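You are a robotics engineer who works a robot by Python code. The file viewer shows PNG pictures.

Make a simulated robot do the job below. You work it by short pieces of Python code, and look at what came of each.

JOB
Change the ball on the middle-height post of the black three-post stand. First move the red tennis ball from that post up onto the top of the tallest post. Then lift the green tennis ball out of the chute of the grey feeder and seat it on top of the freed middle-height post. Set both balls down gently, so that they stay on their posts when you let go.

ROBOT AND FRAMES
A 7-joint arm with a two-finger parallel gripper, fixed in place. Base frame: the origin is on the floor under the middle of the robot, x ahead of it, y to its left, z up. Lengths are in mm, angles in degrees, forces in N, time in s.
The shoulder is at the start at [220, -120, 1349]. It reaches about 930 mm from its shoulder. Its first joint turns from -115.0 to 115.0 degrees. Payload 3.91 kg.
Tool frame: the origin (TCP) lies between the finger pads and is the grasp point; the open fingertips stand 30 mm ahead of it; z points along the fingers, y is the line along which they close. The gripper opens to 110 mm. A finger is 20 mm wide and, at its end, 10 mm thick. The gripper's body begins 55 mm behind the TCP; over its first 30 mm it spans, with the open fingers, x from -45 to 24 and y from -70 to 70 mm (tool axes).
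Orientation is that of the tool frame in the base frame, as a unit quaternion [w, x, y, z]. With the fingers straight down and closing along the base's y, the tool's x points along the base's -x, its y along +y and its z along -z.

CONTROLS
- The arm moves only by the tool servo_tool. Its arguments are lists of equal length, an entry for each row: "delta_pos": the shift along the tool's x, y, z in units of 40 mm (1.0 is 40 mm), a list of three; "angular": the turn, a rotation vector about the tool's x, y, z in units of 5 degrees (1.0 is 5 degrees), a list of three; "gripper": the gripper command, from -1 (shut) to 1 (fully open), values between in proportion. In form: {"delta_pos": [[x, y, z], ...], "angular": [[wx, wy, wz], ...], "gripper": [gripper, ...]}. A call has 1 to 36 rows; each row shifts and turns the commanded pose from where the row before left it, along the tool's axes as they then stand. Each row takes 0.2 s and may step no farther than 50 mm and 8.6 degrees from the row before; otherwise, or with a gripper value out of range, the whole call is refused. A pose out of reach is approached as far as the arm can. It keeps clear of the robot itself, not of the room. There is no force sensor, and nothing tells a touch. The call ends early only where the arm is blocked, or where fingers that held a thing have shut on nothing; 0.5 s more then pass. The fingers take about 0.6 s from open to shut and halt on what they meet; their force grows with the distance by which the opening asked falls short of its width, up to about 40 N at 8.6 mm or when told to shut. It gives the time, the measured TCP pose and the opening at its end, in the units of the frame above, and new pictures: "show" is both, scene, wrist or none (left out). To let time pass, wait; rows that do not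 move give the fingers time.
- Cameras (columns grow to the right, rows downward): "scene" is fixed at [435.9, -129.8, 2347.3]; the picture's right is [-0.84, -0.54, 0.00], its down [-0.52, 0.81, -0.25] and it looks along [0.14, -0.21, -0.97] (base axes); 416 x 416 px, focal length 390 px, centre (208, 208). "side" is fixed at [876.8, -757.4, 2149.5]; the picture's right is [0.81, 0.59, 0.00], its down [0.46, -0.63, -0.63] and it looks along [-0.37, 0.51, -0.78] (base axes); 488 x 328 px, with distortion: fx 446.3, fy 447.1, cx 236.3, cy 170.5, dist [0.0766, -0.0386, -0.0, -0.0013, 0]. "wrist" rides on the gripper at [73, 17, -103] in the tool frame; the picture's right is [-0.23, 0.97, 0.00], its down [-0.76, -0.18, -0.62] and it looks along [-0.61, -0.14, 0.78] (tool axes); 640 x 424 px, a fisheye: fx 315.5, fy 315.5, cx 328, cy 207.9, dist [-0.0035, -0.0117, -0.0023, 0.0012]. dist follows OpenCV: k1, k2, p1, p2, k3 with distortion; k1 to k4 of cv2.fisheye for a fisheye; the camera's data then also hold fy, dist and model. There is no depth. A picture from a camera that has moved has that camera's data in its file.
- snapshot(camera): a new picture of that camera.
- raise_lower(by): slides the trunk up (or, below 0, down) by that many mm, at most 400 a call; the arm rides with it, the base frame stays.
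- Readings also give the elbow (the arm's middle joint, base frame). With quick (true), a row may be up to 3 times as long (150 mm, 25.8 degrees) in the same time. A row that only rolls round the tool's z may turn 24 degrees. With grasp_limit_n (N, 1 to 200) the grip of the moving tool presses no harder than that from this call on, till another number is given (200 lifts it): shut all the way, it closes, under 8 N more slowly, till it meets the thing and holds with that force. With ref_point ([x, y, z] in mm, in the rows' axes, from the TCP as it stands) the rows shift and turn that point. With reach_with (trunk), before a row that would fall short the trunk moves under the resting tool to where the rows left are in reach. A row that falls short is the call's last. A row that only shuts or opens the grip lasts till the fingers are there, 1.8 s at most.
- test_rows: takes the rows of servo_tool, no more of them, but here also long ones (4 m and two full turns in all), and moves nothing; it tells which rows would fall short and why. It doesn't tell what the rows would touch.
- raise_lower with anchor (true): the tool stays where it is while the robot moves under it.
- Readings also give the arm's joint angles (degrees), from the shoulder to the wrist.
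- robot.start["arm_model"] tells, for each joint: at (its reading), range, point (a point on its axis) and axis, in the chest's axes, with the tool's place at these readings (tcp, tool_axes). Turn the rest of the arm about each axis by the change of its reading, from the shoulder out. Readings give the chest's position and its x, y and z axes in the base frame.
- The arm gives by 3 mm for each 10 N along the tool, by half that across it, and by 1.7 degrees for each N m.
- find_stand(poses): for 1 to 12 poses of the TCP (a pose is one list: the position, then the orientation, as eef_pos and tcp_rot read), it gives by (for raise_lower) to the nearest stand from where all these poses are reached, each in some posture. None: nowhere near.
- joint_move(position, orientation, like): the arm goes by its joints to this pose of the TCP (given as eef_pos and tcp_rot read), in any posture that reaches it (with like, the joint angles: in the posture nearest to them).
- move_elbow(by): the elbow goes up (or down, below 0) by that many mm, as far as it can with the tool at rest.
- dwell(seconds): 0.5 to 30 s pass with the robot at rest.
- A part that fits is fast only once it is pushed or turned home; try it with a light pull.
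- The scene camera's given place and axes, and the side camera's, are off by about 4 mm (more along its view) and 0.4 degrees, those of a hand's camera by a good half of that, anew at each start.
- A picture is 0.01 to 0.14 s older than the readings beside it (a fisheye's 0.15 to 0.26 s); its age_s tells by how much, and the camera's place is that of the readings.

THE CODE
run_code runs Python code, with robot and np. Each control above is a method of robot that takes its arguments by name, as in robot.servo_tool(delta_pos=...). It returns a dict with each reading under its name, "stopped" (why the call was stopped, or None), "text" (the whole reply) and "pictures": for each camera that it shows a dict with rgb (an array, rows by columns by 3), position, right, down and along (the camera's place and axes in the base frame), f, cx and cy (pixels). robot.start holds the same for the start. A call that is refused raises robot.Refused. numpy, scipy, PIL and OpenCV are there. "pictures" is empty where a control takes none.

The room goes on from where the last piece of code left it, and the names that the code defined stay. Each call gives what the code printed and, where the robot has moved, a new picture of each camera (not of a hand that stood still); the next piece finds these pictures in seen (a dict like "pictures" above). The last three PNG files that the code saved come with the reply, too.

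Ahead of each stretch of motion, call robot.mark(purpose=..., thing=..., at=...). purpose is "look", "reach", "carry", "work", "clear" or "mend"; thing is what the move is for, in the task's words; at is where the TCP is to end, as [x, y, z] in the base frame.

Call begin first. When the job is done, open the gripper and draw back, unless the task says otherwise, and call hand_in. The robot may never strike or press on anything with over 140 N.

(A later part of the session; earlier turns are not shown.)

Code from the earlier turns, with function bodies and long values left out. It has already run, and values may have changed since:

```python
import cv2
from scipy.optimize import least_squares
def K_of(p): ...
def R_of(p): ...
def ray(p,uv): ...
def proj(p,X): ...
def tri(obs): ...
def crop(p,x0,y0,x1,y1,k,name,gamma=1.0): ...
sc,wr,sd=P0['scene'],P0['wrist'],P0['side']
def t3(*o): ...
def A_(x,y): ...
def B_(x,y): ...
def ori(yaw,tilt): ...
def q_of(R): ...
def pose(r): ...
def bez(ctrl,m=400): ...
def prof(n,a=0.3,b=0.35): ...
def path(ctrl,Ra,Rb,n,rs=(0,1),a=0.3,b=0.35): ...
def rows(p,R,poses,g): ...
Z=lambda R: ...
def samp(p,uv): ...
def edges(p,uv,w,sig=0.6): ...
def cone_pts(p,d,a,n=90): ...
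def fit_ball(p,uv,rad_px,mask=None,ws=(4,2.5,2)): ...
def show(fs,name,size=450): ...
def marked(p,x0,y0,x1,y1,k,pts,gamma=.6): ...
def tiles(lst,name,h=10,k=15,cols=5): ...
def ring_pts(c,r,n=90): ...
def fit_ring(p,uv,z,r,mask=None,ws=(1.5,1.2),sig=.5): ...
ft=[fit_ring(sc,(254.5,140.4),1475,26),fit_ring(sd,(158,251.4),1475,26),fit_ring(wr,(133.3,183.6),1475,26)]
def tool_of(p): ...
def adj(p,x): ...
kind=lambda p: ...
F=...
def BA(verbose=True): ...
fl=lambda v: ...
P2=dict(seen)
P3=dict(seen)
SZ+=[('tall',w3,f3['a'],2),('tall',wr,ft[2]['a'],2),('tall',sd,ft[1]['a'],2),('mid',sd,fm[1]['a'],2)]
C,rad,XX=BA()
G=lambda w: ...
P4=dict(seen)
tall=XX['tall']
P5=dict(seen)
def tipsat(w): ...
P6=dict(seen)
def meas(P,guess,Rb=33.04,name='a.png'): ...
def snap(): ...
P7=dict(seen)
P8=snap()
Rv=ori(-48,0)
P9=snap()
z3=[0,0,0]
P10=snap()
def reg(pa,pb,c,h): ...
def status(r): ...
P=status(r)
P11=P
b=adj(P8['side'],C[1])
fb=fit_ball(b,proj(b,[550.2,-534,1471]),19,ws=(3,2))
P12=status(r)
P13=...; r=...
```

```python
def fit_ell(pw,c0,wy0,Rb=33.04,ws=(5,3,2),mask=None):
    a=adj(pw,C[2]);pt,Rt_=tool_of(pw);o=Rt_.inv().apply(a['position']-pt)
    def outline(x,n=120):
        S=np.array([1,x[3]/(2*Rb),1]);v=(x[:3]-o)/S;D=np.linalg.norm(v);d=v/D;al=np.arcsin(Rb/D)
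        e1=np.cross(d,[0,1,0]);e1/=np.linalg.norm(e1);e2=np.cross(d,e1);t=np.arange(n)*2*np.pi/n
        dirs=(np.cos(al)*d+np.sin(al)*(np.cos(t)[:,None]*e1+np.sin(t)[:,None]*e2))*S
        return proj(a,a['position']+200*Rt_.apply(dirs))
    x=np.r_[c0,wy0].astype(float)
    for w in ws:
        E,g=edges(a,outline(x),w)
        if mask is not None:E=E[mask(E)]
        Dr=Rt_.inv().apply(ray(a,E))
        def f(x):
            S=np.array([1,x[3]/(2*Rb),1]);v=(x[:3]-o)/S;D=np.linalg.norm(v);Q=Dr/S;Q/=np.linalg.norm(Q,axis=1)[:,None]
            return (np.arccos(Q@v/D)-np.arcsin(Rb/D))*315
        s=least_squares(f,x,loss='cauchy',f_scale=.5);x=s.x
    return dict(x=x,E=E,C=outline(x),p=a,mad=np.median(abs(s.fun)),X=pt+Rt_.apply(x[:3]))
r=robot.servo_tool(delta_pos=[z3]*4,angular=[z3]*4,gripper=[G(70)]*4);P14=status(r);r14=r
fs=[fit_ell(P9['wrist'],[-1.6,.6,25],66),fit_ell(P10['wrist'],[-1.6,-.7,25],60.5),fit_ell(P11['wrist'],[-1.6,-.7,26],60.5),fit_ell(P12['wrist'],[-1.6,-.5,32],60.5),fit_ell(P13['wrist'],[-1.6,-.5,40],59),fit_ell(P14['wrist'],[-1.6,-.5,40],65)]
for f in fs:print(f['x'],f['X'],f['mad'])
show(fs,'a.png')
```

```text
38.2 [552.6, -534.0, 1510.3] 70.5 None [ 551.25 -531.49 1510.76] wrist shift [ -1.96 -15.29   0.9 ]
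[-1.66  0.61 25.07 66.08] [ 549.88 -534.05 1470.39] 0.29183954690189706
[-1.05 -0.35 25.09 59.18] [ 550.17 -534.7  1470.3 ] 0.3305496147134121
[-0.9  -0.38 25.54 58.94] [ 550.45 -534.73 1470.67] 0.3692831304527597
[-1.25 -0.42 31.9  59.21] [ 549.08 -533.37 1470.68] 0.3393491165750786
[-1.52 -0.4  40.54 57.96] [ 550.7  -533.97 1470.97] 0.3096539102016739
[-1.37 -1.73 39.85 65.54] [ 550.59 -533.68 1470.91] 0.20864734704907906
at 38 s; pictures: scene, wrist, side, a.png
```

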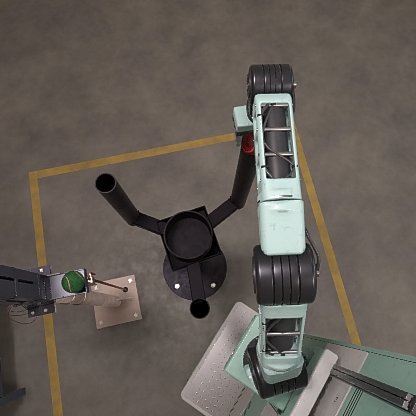

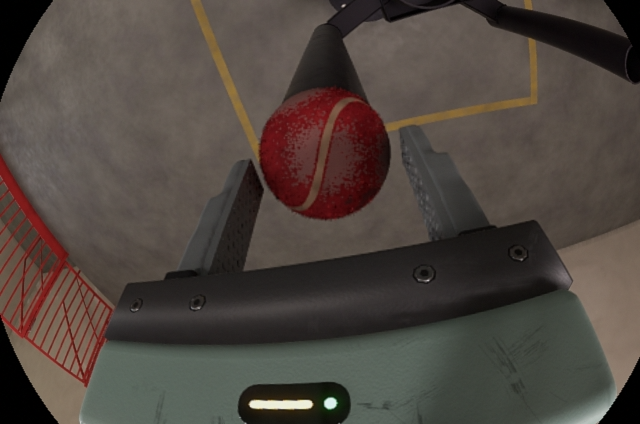

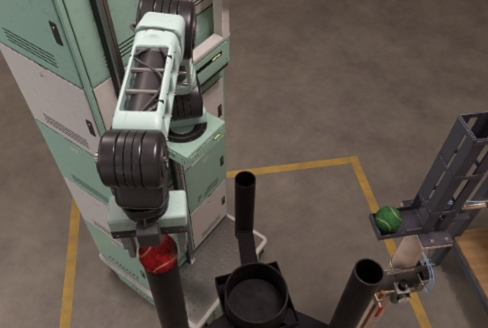

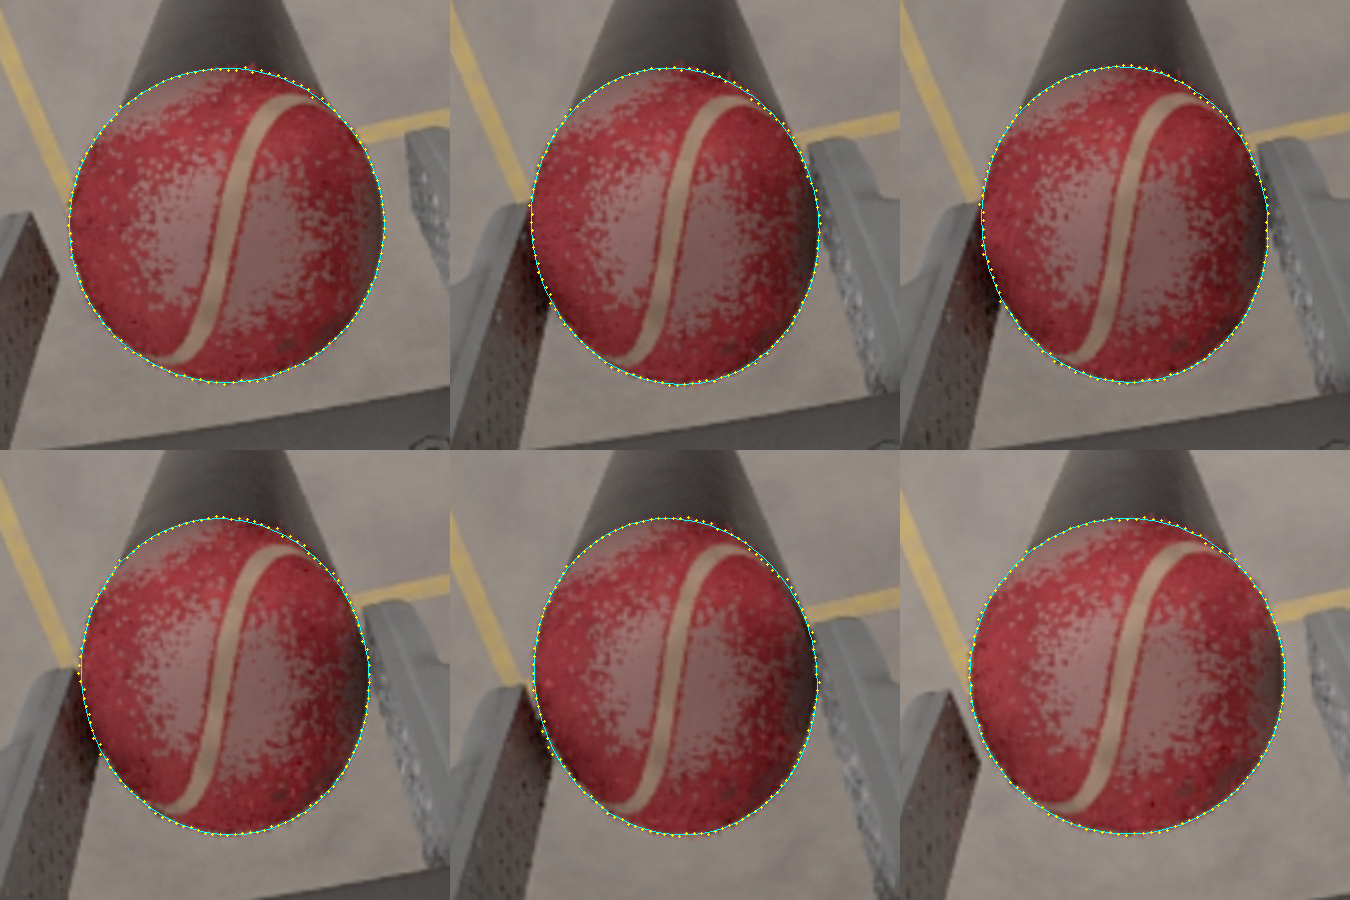

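```python
xe=fs[-1]['x'].copy()
def st(r):
    global xe,PL,fe
    PL=snap();fe=fit_ell(PL['wrist'],xe[:3],xe[3],ws=(8,5,3,2));xe=fe['x']
    print(r['t'],r['eef_pos'],r['gripper_width'],r['stopped'],'ball in tool',xe,'base',fe['X'],round(fe['mad'],2))
def mv(d,n,g,**k): return robot.servo_tool(delta_pos=[fl(np.array(d)/40/n)]*n,angular=[z3]*n,gripper=[g]*n,**k)
r=mv([-.5,-1.3,3.0],4,G(70));st(r)
```

```text
39.5 [549.4, -534.9, 1506.4] 70.5 None ball in tool [-1.05  1.37 35.81 65.97] base [ 549.86 -533.82 1469.15] 0.21
at 39 s; pictures: scene, wrist, side
```

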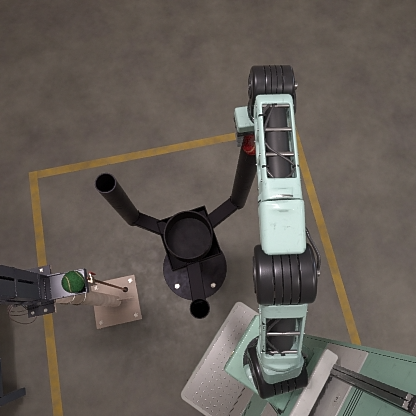

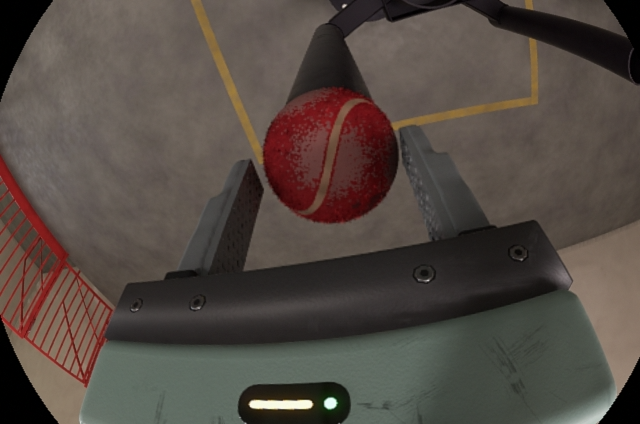

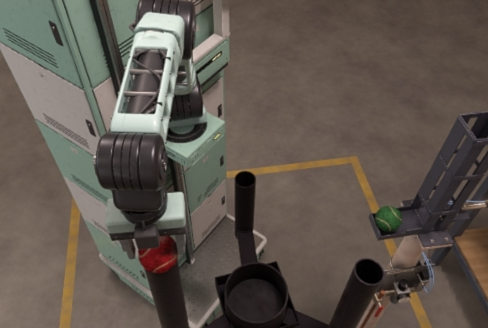

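```python
r=mv([0,.5,-.5],2,-1)
r=robot.dwell(seconds=1.6);st(r)
```

```text
42.6 [549.5, -534.2, 1506.9] 58.6 None ball in tool [-1.06 -0.5  35.04 59.56] base [ 549.31 -534.41 1470.53] 0.3
at 43 s; pictures: scene, wrist, side
```

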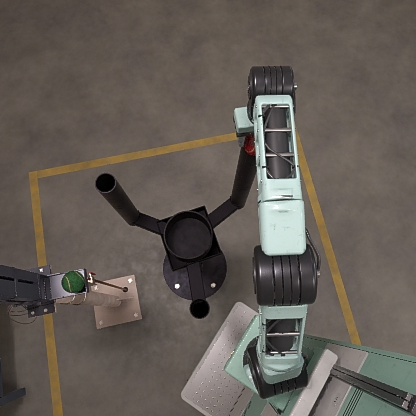

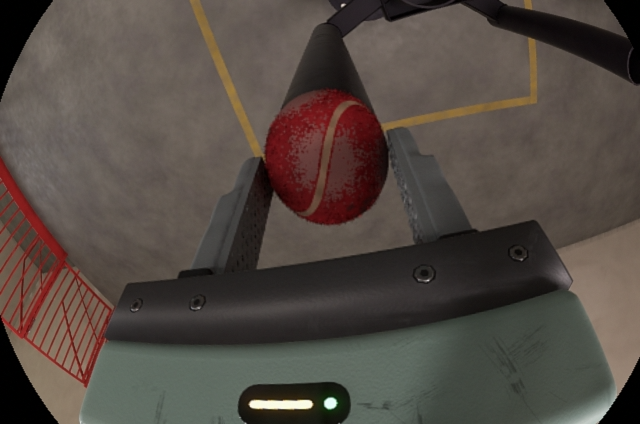

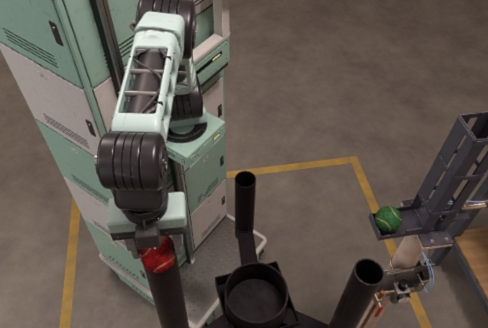

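```python
for w_,c_,wy in((P2['wrist'],[-1,-.4,14.5],61),(P3['wrist'],[-1,-.4,14.5],50),(P4['wrist'],[7,-.4,31.5],57),(P5['wrist'],[6,-.4,32],52),(P6['wrist'],[14.6,-.7,58],62)):
    f=fit_ell(w_,c_,wy);print(f['x'],f['X'],f['mad'])
r=mv([0,0,0],5,-1,grasp_limit_n=10);st(r)
r=robot.dwell(seconds=.8);st(r)
```

```text
[-1.85 -0.48 14.88 61.95] [ 848.91 -272.46 1349.53] 0.4887470420604986
[-0.61 -0.1  13.14 48.68] [ 547.42 -529.92 1539.59] 0.38100267492341827
[ 5.83 -0.41 31.9  55.92] [ 550.31 -534.51 1478.97] 0.36943282112515213
[ 5.56 -0.46 32.21 52.35] [ 552.45 -535.75 1483.22] 0.41855274376239837
[13.3  -0.36 56.12 62.01] [ 550.77 -534.71 1472.45] 0.3252233629932066
43.7 [549.4, -534.2, 1506.9] 58.6 None ball in tool [-1.04 -0.49 35.   59.54] base [ 549.3  -534.4  1470.58] 0.26
44.5 [549.4, -534.2, 1506.9] 58.6 None ball in tool [-1.1  -0.51 35.1  59.52] base [ 549.32 -534.46 1470.48] 0.28
at 45 s; pictures: scene, wrist, side
```

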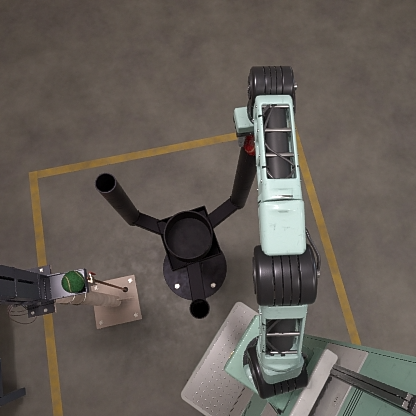

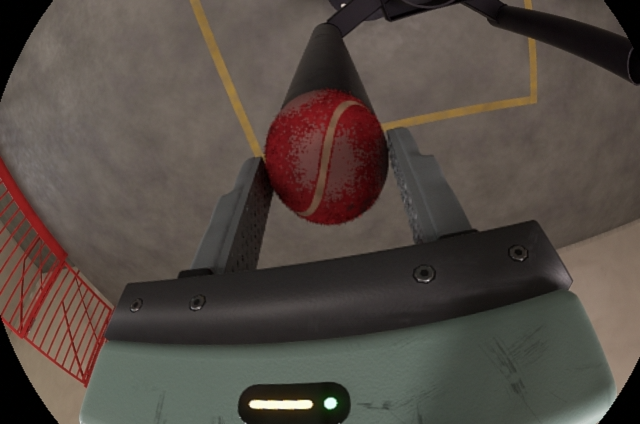

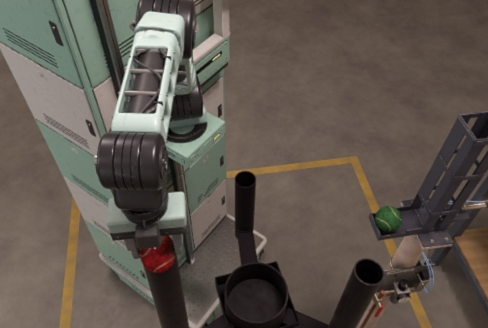

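```python
r=mv([0,0,0],4,-1,grasp_limit_n=4);st(r)
r=mv([0,0,-1.5],5,-1);st(r)
```

```text
45.4 [549.4, -534.2, 1506.9] 58.6 None ball in tool [-1.14 -0.51 35.15 59.54] base [ 549.34 -534.49 1470.43] 0.27
47.1 [550.1, -535.0, 1508.8] 58.5 None ball in tool [-0.86 -0.41 37.2  59.31] base [ 549.32 -533.59 1472.02] 0.27
at 47 s; pictures: scene, wrist, side
```

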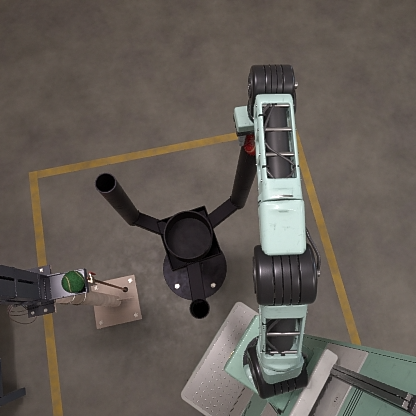

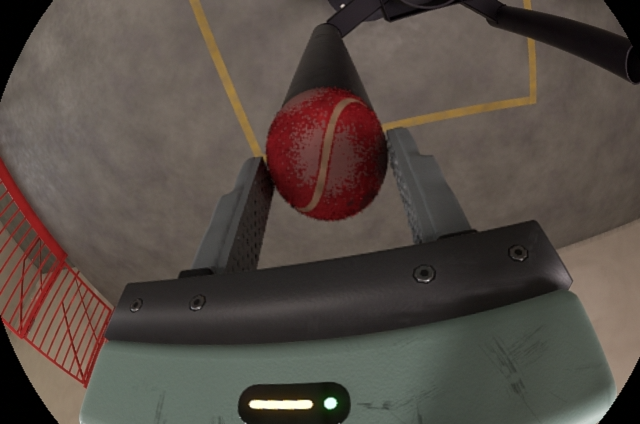

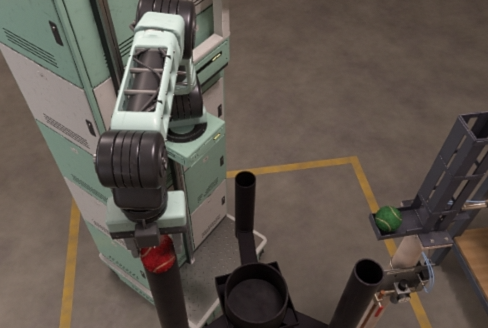

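```python
r=mv([0,0,0],5,-1,grasp_limit_n=11);st(r)
r=robot.dwell(seconds=.8);st(r)
```

```text
49.2 [550.2, -534.8, 1509.0] 52.6 None ball in tool [-0.94 -0.4  38.18 54.74] base [ 549.54 -533.04 1469.76] 0.43
50.0 [550.2, -534.8, 1508.9] 50.9 None ball in tool [-0.71 -0.28 37.54 52.61] base [ 549.87 -534.25 1470.19] 0.4
at 50 s; pictures: scene, wrist, side
```

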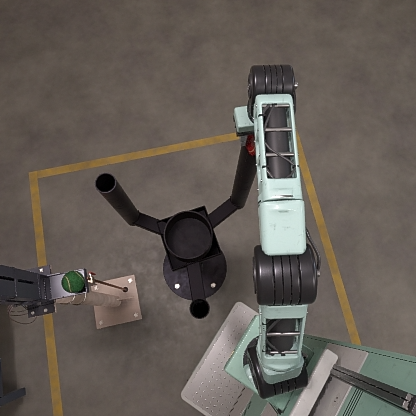

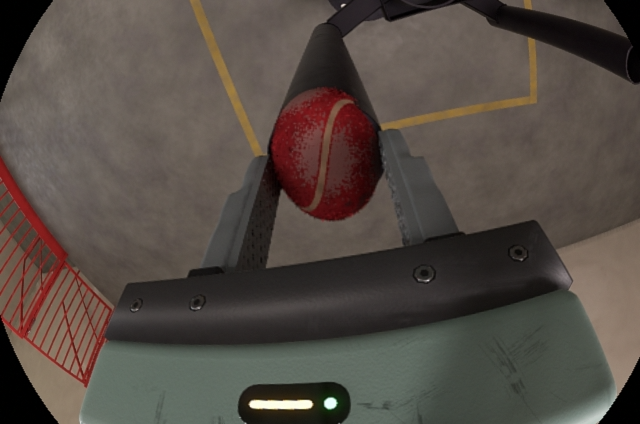

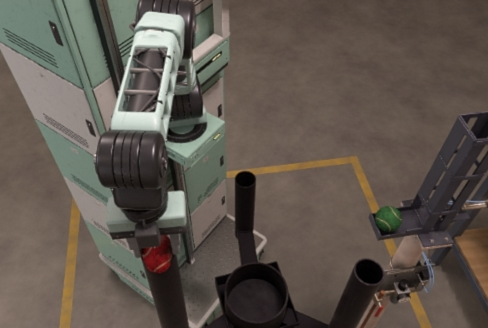

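```python
z0=xe[2]
for d in (1.5,2,3):
    r=mv([0,0,-d],5,-1);st(r)
    if xe[2]>z0+1.3 or r['stopped']:break
show([fe],'a.png',800)
```

```text
51.4 [550.5, -535.6, 1509.6] 49.9 None ball in tool [-0.91 -0.41 37.65 51.75] base [ 549.85 -534.7  1471.83] 0.39
52.4 [550.7, -534.3, 1511.7] 49.3 None ball in tool [-0.99 -0.44 37.82 51.05] base [ 550.43 -533.39 1472.94] 0.3
53.7 [550.4, -534.6, 1516.3] 49.3 None ball in tool [-0.58 -0.43 37.82 51.07] base [ 550.52 -534.3  1479.01] 0.33
at 54 s; pictures: scene, wrist, side, a.png
```

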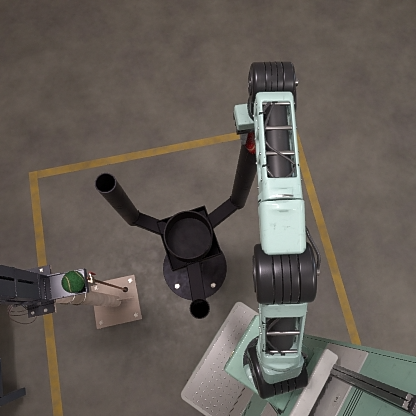

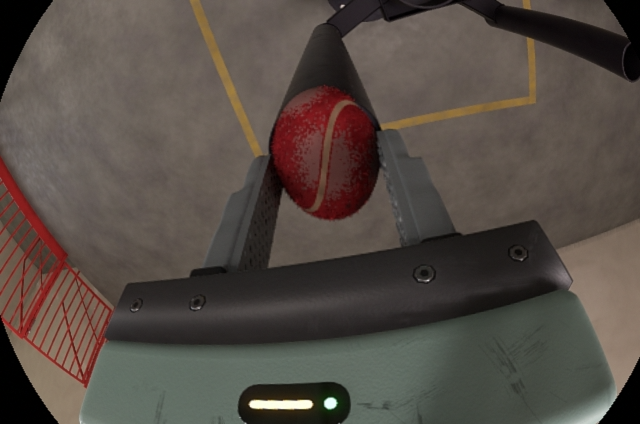

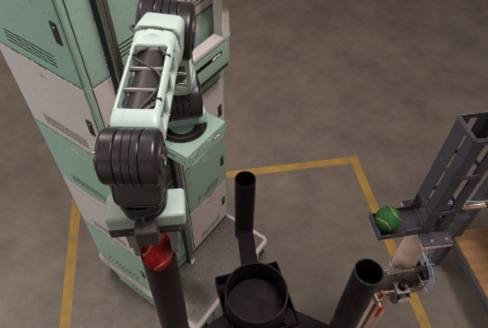

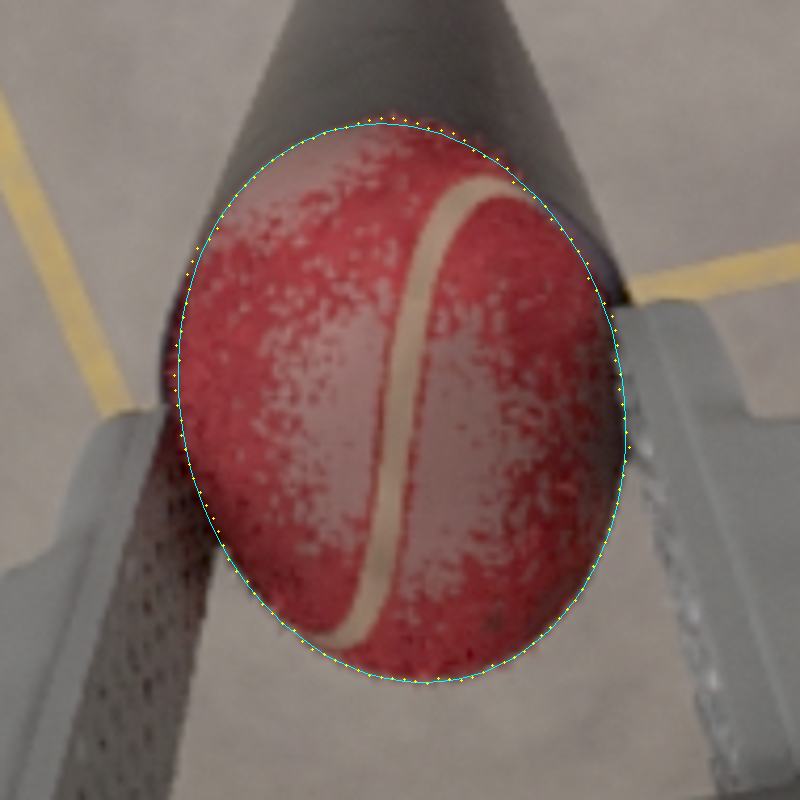

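```python
p,R=pose(r)
tg=p+[0,0,20]
robot.mark(purpose='mend',thing='red tennis ball, to be seated anew on top of the tallest post',at=fl(tg))
r=robot.servo_tool(**rows(p,Rv,path([p,tg],Rv,Rv,9,a=.4,b=.4),-1));st(r)
for lim in (6,3):
    if xe[2]>z0+2 or r['stopped']:break
    r=mv([0,0,0],8,-1,grasp_limit_n=lim);st(r)
show([fe],'a.png',800)
```

```text
rows 9 max step 3.1 max turn 0.0
55.8 [550.8, -534.2, 1535.1] 49.3 None ball in tool [-0.5  -0.45 37.9  51.42] base [ 549.69 -534.79 1497.98] 0.39
57.5 [550.4, -534.5, 1535.1] 49.2 None ball in tool [-0.56 -0.42 38.06 51.76] base [ 549.23 -535.14 1497.91] 0.32
59.2 [550.7, -535.5, 1536.0] 52.0 None ball in tool [-0.39 -0.38 38.03 54.1 ] base [ 550.39 -533.52 1497.29] 0.35
at 59 s; pictures: scene, wrist, side, a.png
```

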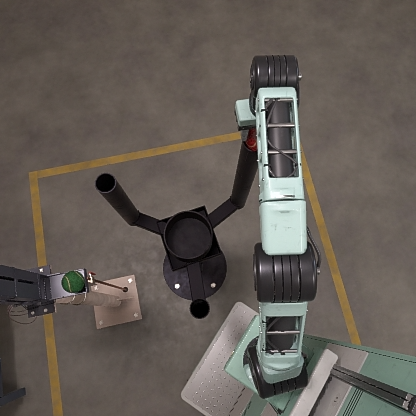

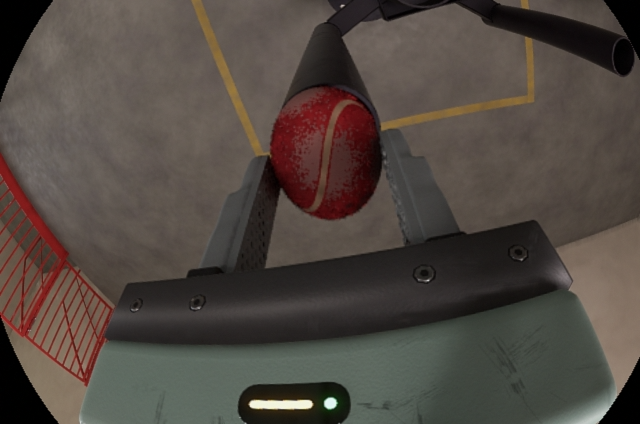

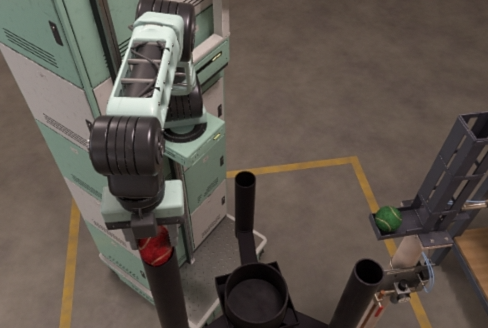

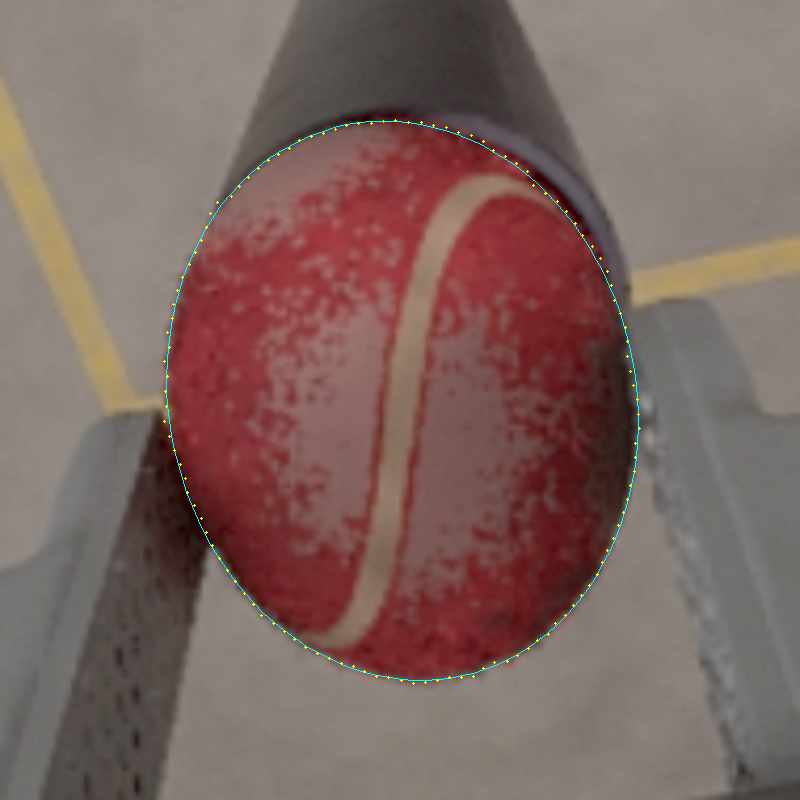

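```python
r=robot.dwell(seconds=2);st(r)
if xe[2]<z0+2:
    r=mv([0,0,0],8,-1,grasp_limit_n=1);st(r)
    r=robot.dwell(seconds=3);st(r)
show([fe],'a.png',800)
```

```text
61.2 [551.0, -535.4, 1535.5] 52.4 None ball in tool [-0.51 -0.46 38.27 54.66] base [ 550.67 -533.54 1496.56] 0.29
63.3 [550.7, -535.6, 1536.0] 54.1 None ball in tool [-0.47 -0.45 38.34 55.75] base [ 549.69 -533.46 1497.92] 0.33
66.3 [551.2, -535.3, 1536.0] 54.6 None ball in tool [-0.46 -0.42 38.36 56.51] base [ 550.22 -533.24 1497.95] 0.27
at 66 s; pictures: scene, wrist, side, a.png
```

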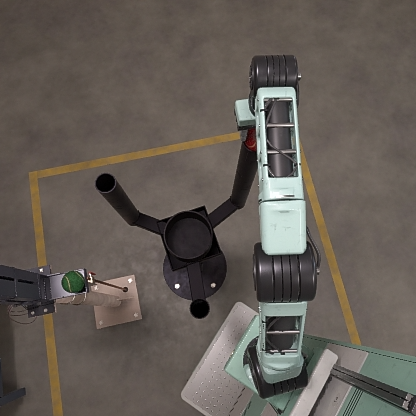

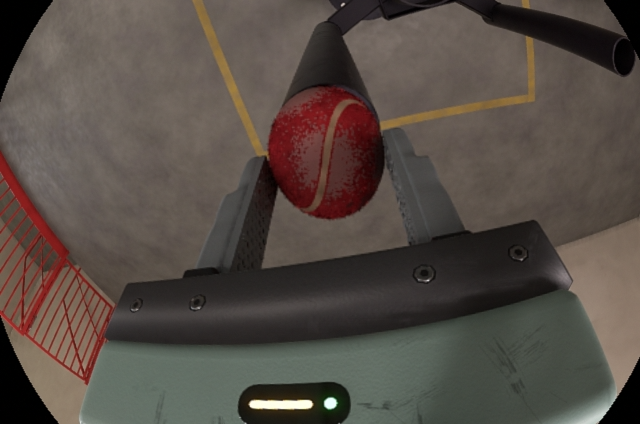

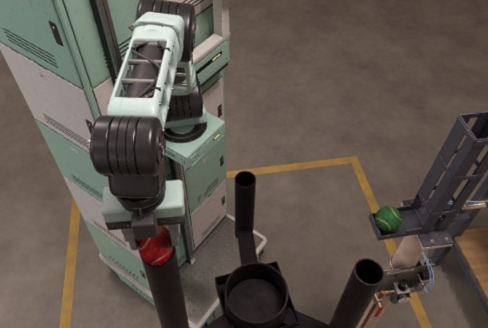

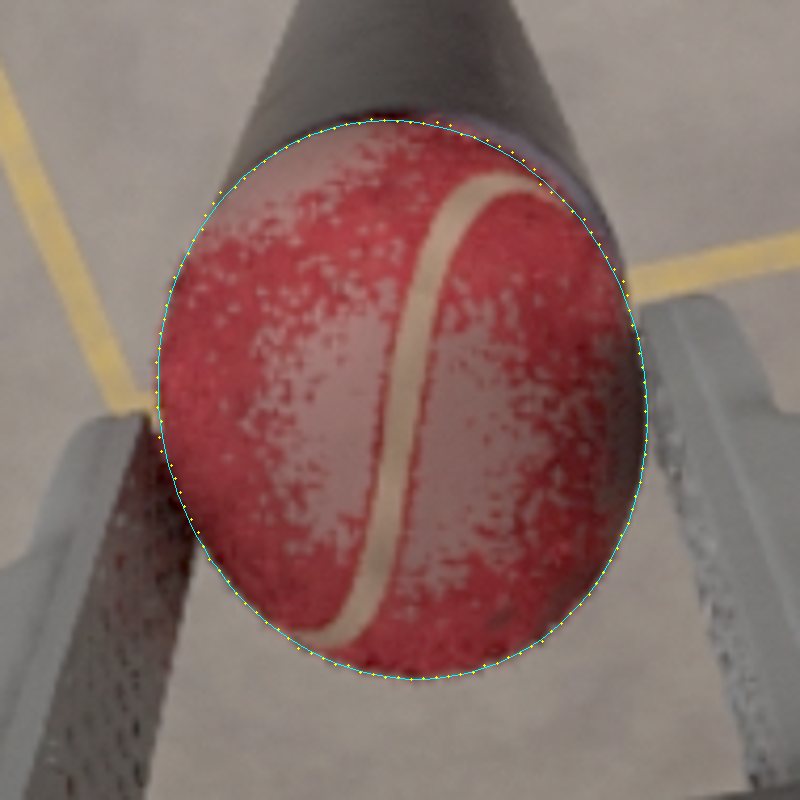

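```python
p,R=pose(r)
robot.mark(purpose='mend',thing='red tennis ball, to be seated anew on top of the tallest post',at=fl(p-[0,0,5]))
r=robot.servo_tool(delta_pos=[[0,0,d/40] for d in (1,1.5,1.5,1,0,0,0,0,0,0,0,0)],angular=[z3]*12,gripper=[-1]*5+[G(76)]*7);st(r)
r=robot.dwell(seconds=1.5);st(r)
show([fe],'a.png',800)
```

```text
68.9 [550.0, -535.4, 1530.6] 75.8 None ball in tool [-0.32  0.57 40.35 65.99] base [ 550.85 -535.18 1489.48] 0.22
70.4 [550.0, -535.4, 1530.6] 75.8 None ball in tool [-0.28  0.57 38.1  66.06] base [ 550.85 -535.16 1491.74] 0.2
at 70 s; pictures: scene, wrist, side, a.png
```

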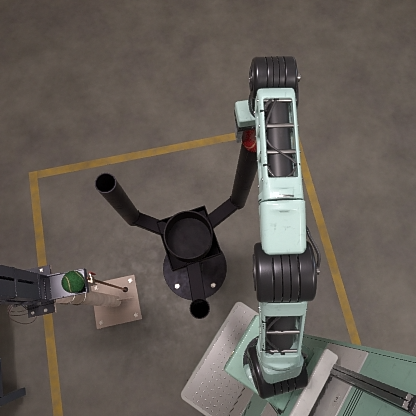

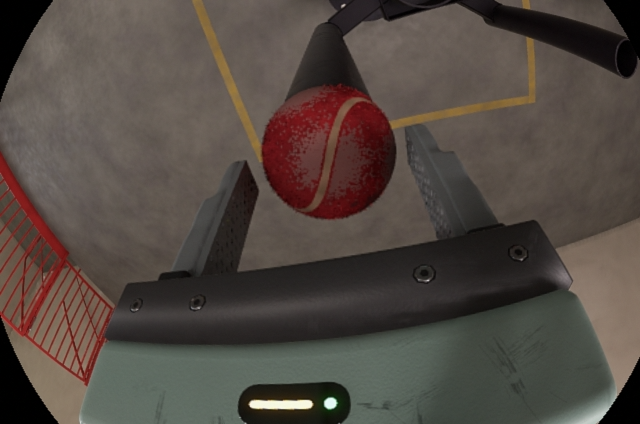

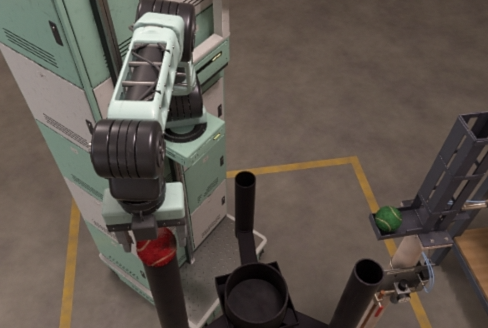

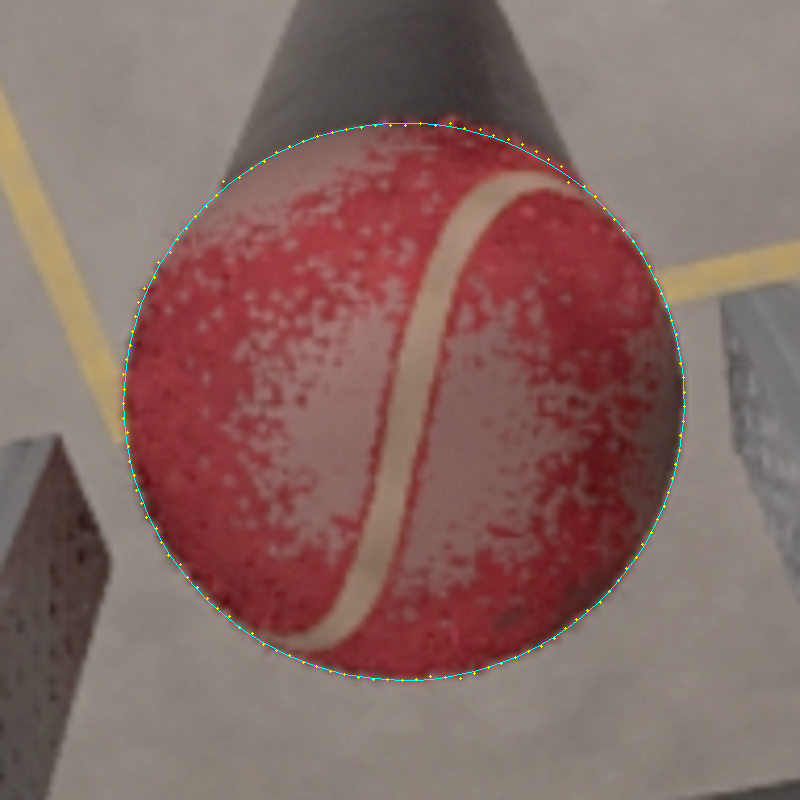

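```python
r=robot.dwell(seconds=6);st(r);rl=r
sca,sda=adj(sc,C[0]),adj(sd,C[1])
def A_(x,y): return (sca,(x/10,250+y/10))
def B_(x,y): return (sda,(355+x/7,100+y/7))
for n,o in dict(endnear=[A_(852,187),B_(168,955)],endfar=[A_(880,424),B_(105,797)],plate=[A_(498,150),B_(478,1028)],platefar=[A_(550,622),B_(322,712)],bandnear=[A_(140,178),B_(690,545)],bandfar=[A_(165,470),B_(590,382)],step=[A_(602,232),B_(362,910)]).items(): print(n,tri(o))
green=XX['green'].copy();Rg=ori(44,20)
preg=green-105*Z(Rg)
p,R=pose(rl)
pl=path([p,p+[0,0,130],p+[20,60,130],preg+[-70,-170,260],preg-110*Z(Rg),preg],Rv,Rg,25,rs=(.12,.88),a=.25,b=.3)
rw=rows(p,Rv,pl,np.r_[np.linspace(G(82),G(96),3),[G(96)]*22])
print(np.array([x for x,_ in pl]));print(robot.test_rows(**rw)['text'])
```

```text
76.4 [550.0, -535.4, 1530.6] 75.8 None ball in tool [-0.27  0.59 37.22 66.04] base [ 550.86 -535.13 1492.62] 0.22
endnear (array([ 817.17,  -42.25, 1121.29]), [array([-0.1, -0. ]), array([-0.1,  0. ])])
endfar (array([ 767.32,   10.85, 1118.31]), [array([-0.2, -0. ]), array([-0.2,  0. ])])
plate (array([ 922.01,    9.39, 1104.16]), [array([0.2, 0. ]), array([ 0.3, -0. ])])
platefar (array([ 818.95,  113.55, 1101.7 ]), [array([0.4, 0. ]), array([ 0.4, -0. ])])
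bandnear (array([ 897.73,   35.95, 1349.09]), [array([-0.4, -0. ]), array([-0.4,  0.1])])
bandfar (array([ 847.6 ,   88.74, 1345.41]), [array([-0.3, -0. ]), array([-0.3,  0.1])])
step (array([ 867.69,    8.37, 1135.77]), [array([0.1, 0. ]), array([ 0.1, -0. ])])
rows 25 max step 38.3 max turn 6.2
[[ 550.01 -535.37 1535.39]
 [ 550.22 -534.78 1549.46]
 [ 551.51 -531.48 1571.63]
 [ 556.9  -518.65 1597.2 ]
 [ 569.63 -490.02 1610.26]
 [ 585.14 -456.02 1607.74]
 [ 600.6  -422.48 1597.91]
 [ 615.62 -389.98 1584.46]
 [ 630.25 -358.31 1568.78]
 [ 644.53 -327.32 1551.49]
 [ 658.48 -296.93 1532.92]
 [ 672.11 -267.1  1513.23]
 [ 685.42 -237.83 1492.52]
 [ 698.4  -209.13 1470.82]
 [ 711.04 -181.04 1448.13]
 [ 723.31 -153.67 1424.4 ]
 [ 735.17 -127.12 1399.55]
 [ 746.6  -101.62 1373.44]
 [ 757.32  -77.98 1346.5 ]
 [ 766.88  -57.5  1319.85]
 [ 774.97  -41.19 1294.83]
 [ 781.4   -29.58 1272.96]
 [ 786.1   -22.47 1255.85]
 [ 788.99  -18.96 1244.94]
 [ 789.97  -17.96 1241.19]]
every row is in reach
at 76 s; pictures: scene, wrist, side
```

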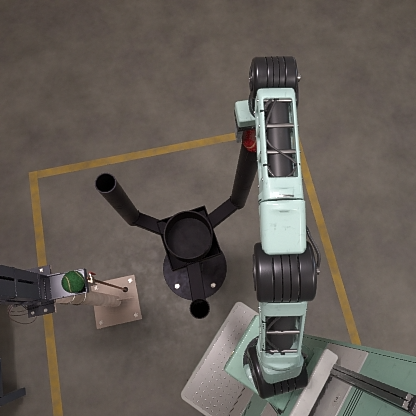

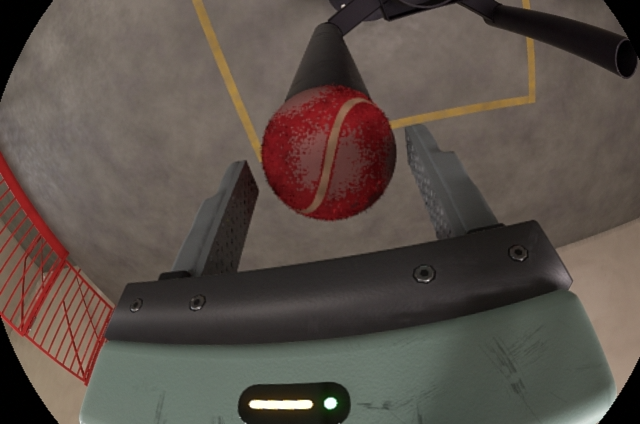

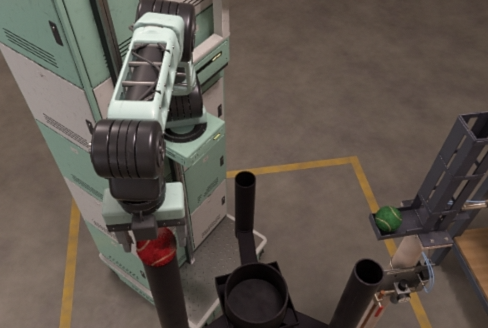

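```python
robot.mark(purpose='reach',thing='green tennis ball in the chute of the grey feeder',at=fl(green-18*Z(Rg)))
r=robot.servo_tool(**rw,grasp_limit_n=8);print(r['text'])
```

```text
t: 82.3
eef_pos: [786.5, -16.9, 1243.8]
tcp_rot: [0.161, -0.369, 0.913, 0.066]
gripper_width: 96.3
joint angles: [4.8, 35.3, 14.9, 99.0, 7.1, 31.0, -43.3]
elbow: [471.2, -131.4, 1637.6]
joints allow a turn about the tool's z of: [260.0, -180.0]
trunk travel left (down, up): [-924.0, 66.0]
chest position: [222.1, -1.2, 1347.8]
chest axes: [[1.0, 0.0, -0.0011], [0.0, 1.0, 0.0005], [0.0011, -0.0005, 1.0]]
at 82 s; pictures: scene, wrist, side
```

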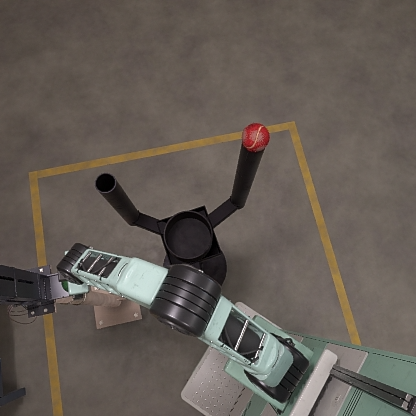

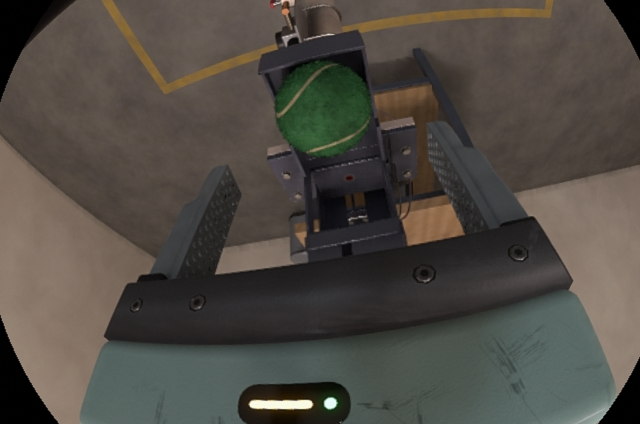

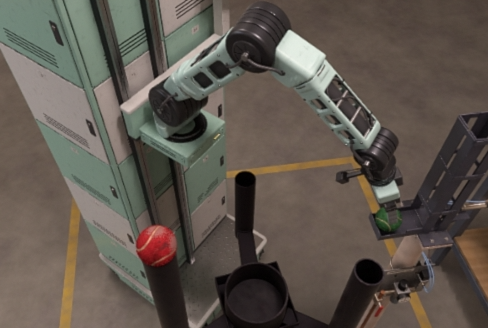

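```python
PG=dict(seen);rg=r;wg=PG['wrist']
f1=fit_ball(wg,(323,109),47)
f2=fit_ball(PG['scene'],(256,137),14,ws=(2,1.5));f3_=fit_ball(PG['side'],(156.5,245.5),20,ws=(3,2))
print('red now',tri([(adj(sc,C[0]),f2['uv']),(adj(sd,C[1]),f3_['uv'])]),'rim',tri([(sca,ft[0]['uv']),(sda,ft[1]['uv'])]),f3_['uv'])
F['green'].append((wg,f1['uv']));SZ.append(('green',wg,f1['a'],1))
Cold=C.copy();C2,rad2,XX2=BA()
a=adj(wg,C[2]);pg,Rgm=tool_of(wg)
for Rb in (33.04,33.5):
    X=a['position']+ray(a,f1['uv'])*Rb/np.sin(f1['a']);print(Rb,X,Rgm.inv().apply(X-pg),pg)
show([f1,f2,f3_],'a.png')
marked(a,230,10,450,280,4,np.array([[817.17,-42.25,1121.29],[767.32,10.85,1118.31],[867.69,8.37,1135.77]]),.55).save('b.png')
```

```text
red now (array([ 550.15, -532.94, 1492.81]), [array([ 0.2, -0. ]), array([0.2, 0. ])]) rim (array([ 550.39, -533.69, 1476.01]), [array([ 0.1, -0. ]), array([0.1, 0. ])]) [156.53 245.67]
cost 10.477581473578716 maxres 2.3413857637348485
[[ 2.35  0.22  7.51  0.36  0.43 -0.12]
 [-1.59  0.24  6.04 -0.06  0.08  0.01]
 [ 0.1  -1.    1.91  0.22 -0.13  0.01]] [33.09 33.14 26.32]
c1 [1801.44 -250.65   -0.02] [5.27 4.06 1.  ]
c2 [  601.88 -1446.91    -0.03] [4.27 4.78 1.  ]
b2 [906.86 -46.63 -14.51] [10.61  4.52 42.56]
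b3 [766.23  95.97 -23.76] [ 7.64  6.72 41.35]
red [ 847.37 -272.88 1349.9 ] [1.07 0.69 1.29]
green [ 816.61    7.18 1142.24] [1.36 1.17 2.06]
tall [ 550.2  -533.44 1475.27] [0.69 0.95 1.17]
short [ 452.47 -133.08 1184.37] [1.31 1.57 3.4 ]
mid [ 847.2  -272.9  1330.58] [1.25 1.17 2.27]
33.04 [ 816.6     7.03 1142.51] [ -1.03  -3.68 105.71] [ 787.58  -16.11 1241.56]
33.5 [ 818.19    8.17 1140.16] [ -2.05  -3.97 108.58] [ 787.58  -16.11 1241.56]
at 82 s; pictures: a.png, b.png
```

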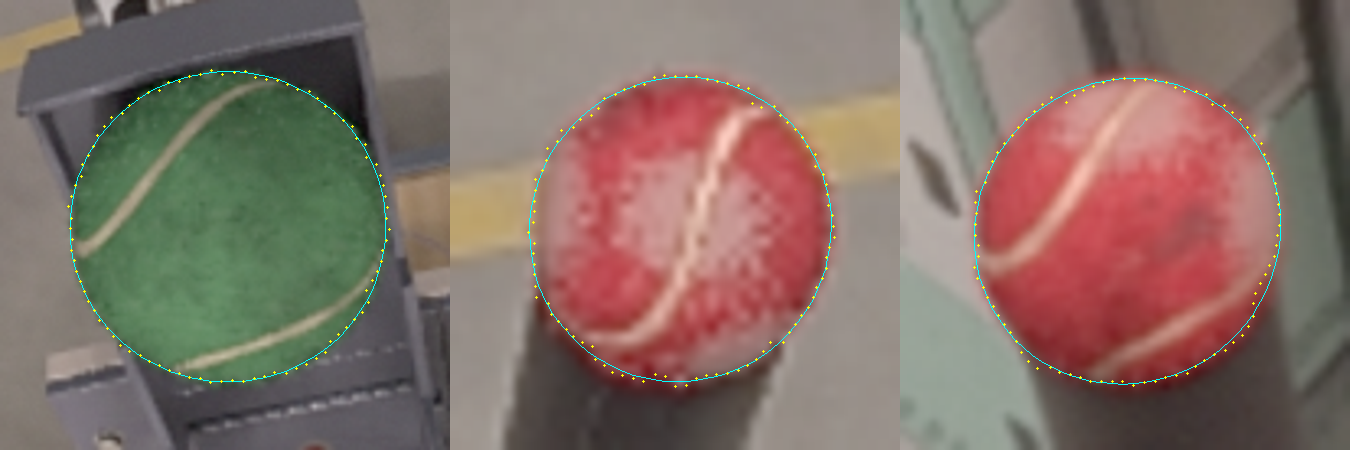

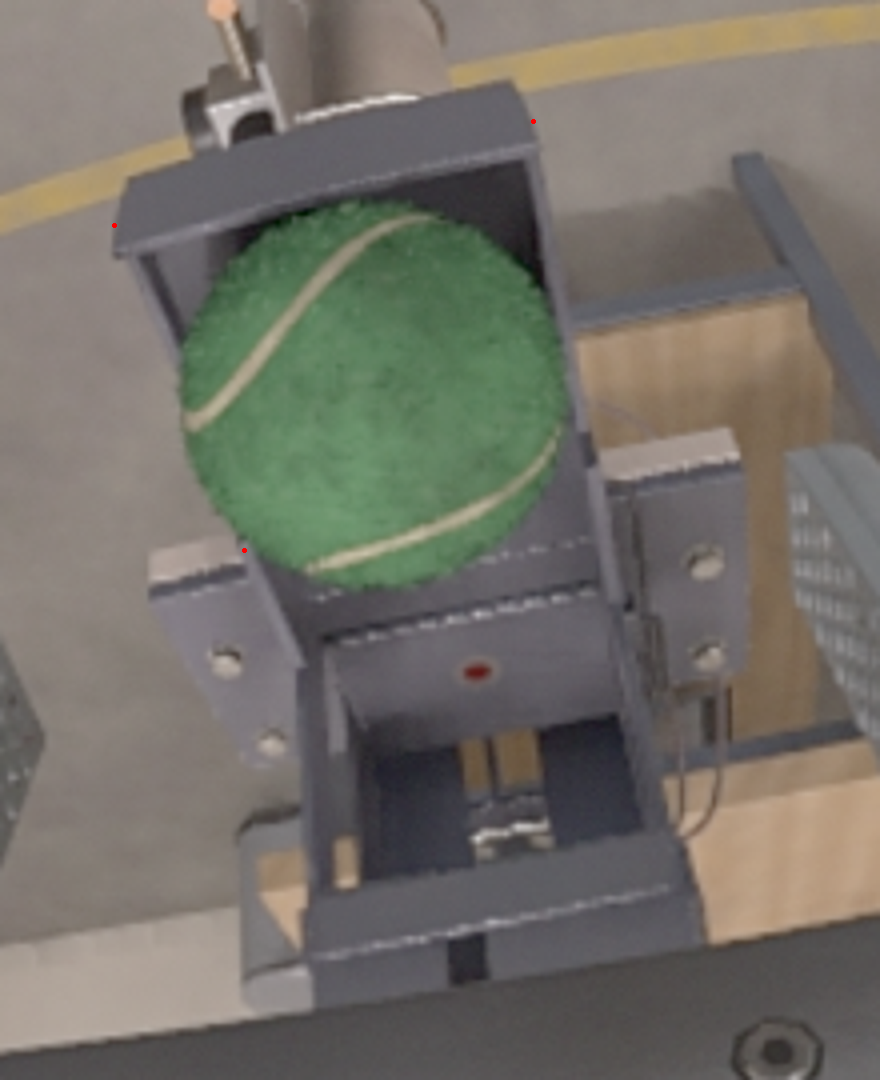

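```python
C,rad,XX=C2,rad2,XX2;green=XX['green'].copy()
sca,sda,a=adj(sc,C[0]),adj(sd,C[1]),adj(wg,C[2])
W_=lambda x,y:(a,(230+x/4,10+y/4))
u=np.array([np.cos(np.radians(44)),np.sin(np.radians(44)),0]);v=np.array([-u[1],u[0],0])
for n,o in dict(endnear=[W_(122,254),B_(178,946)],endfar=[W_(533,150),B_(115,793)],hi_end_near=[W_(298,663),B_(470,893)],hi_end_far=[W_(616,600),B_(395,742)]).items():
    X,res=tri(o);print(n,(X-green)@u,(X-green)@v,X[2]-green[2],res)
pts=np.array([green+s*u-35.5*v+[0,0,h] for s in(-30,0,30) for h in(-10,-15,-20)])
marked(sda,365,195,435,250,16,pts,.55).save('a.png')
```

```text
endnear -30.22743734680604 -35.54253932690785 -16.672404359217126 [array([0.1, 0.1]), array([-0.,  0.])]
endfar -28.916373813723784 35.817303005350105 -20.96699184775207 [array([0.1, 0.1]), array([-0.,  0.])]
hi_end_near 78.81670992558647 -34.10375569612575 -6.962711504168055 [array([1. , 1.2]), array([-0.3,  0.4])]
hi_end_far 81.04226139845244 37.97374929230779 -10.5191758740973 [array([0., 0.]), array([-0.,  0.])]
at 82 s; pictures: a.png
```

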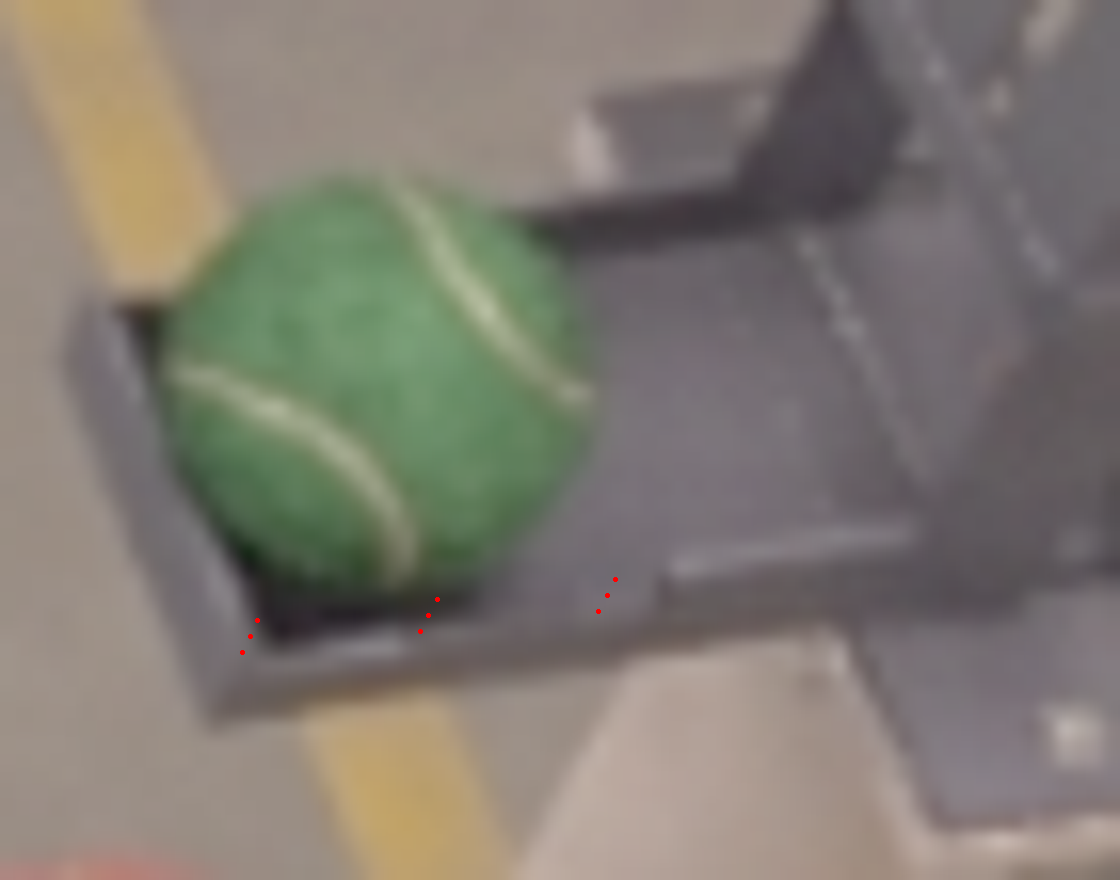

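```python
p=pg.copy();gpg=p+Rgm.apply([-.3,-3.3,87])
pl=path([p,gpg-45*Z(Rgm),gpg],Rgm,Rgm,7,a=.3,b=.6);pl+=[pl[-1]]*2
rw=rows(p,Rgm,pl,[G(w) for w in(96,92,88,84,80,80,80,80)]+[-1])
robot.mark(purpose='reach',thing='green tennis ball in the chute of the grey feeder',at=fl(gpg))
r=robot.servo_tool(**rw,grasp_limit_n=3)
xe=np.array([-.8,-.4,19,66.]);st(r)
for i in range(4):
    w0=r['gripper_width'];r=robot.dwell(seconds=.6);st(r)
    if abs(r['gripper_width']-w0)<.5:break
show([fe],'a.png',800)
```

```text
rows 9 max step 18.3 max turn 0.0
85.5 [814.0, 0.8, 1160.7] 63.5 None ball in tool [-0.8  -1.65 18.58 66.81] base [ 817.72    5.1  1142.4 ] 0.66
86.1 [812.3, 0.6, 1157.9] 62.5 None ball in tool [-0.74 -2.49 18.51 67.77] base [ 818.23    4.15 1141.83] 0.74
86.7 [812.2, 0.5, 1157.9] 62.2 None ball in tool [-1.31 -1.43 19.21 65.13] base [ 819.34    4.68 1140.11] 0.71
at 87 s; pictures: scene, wrist, side, a.png
```

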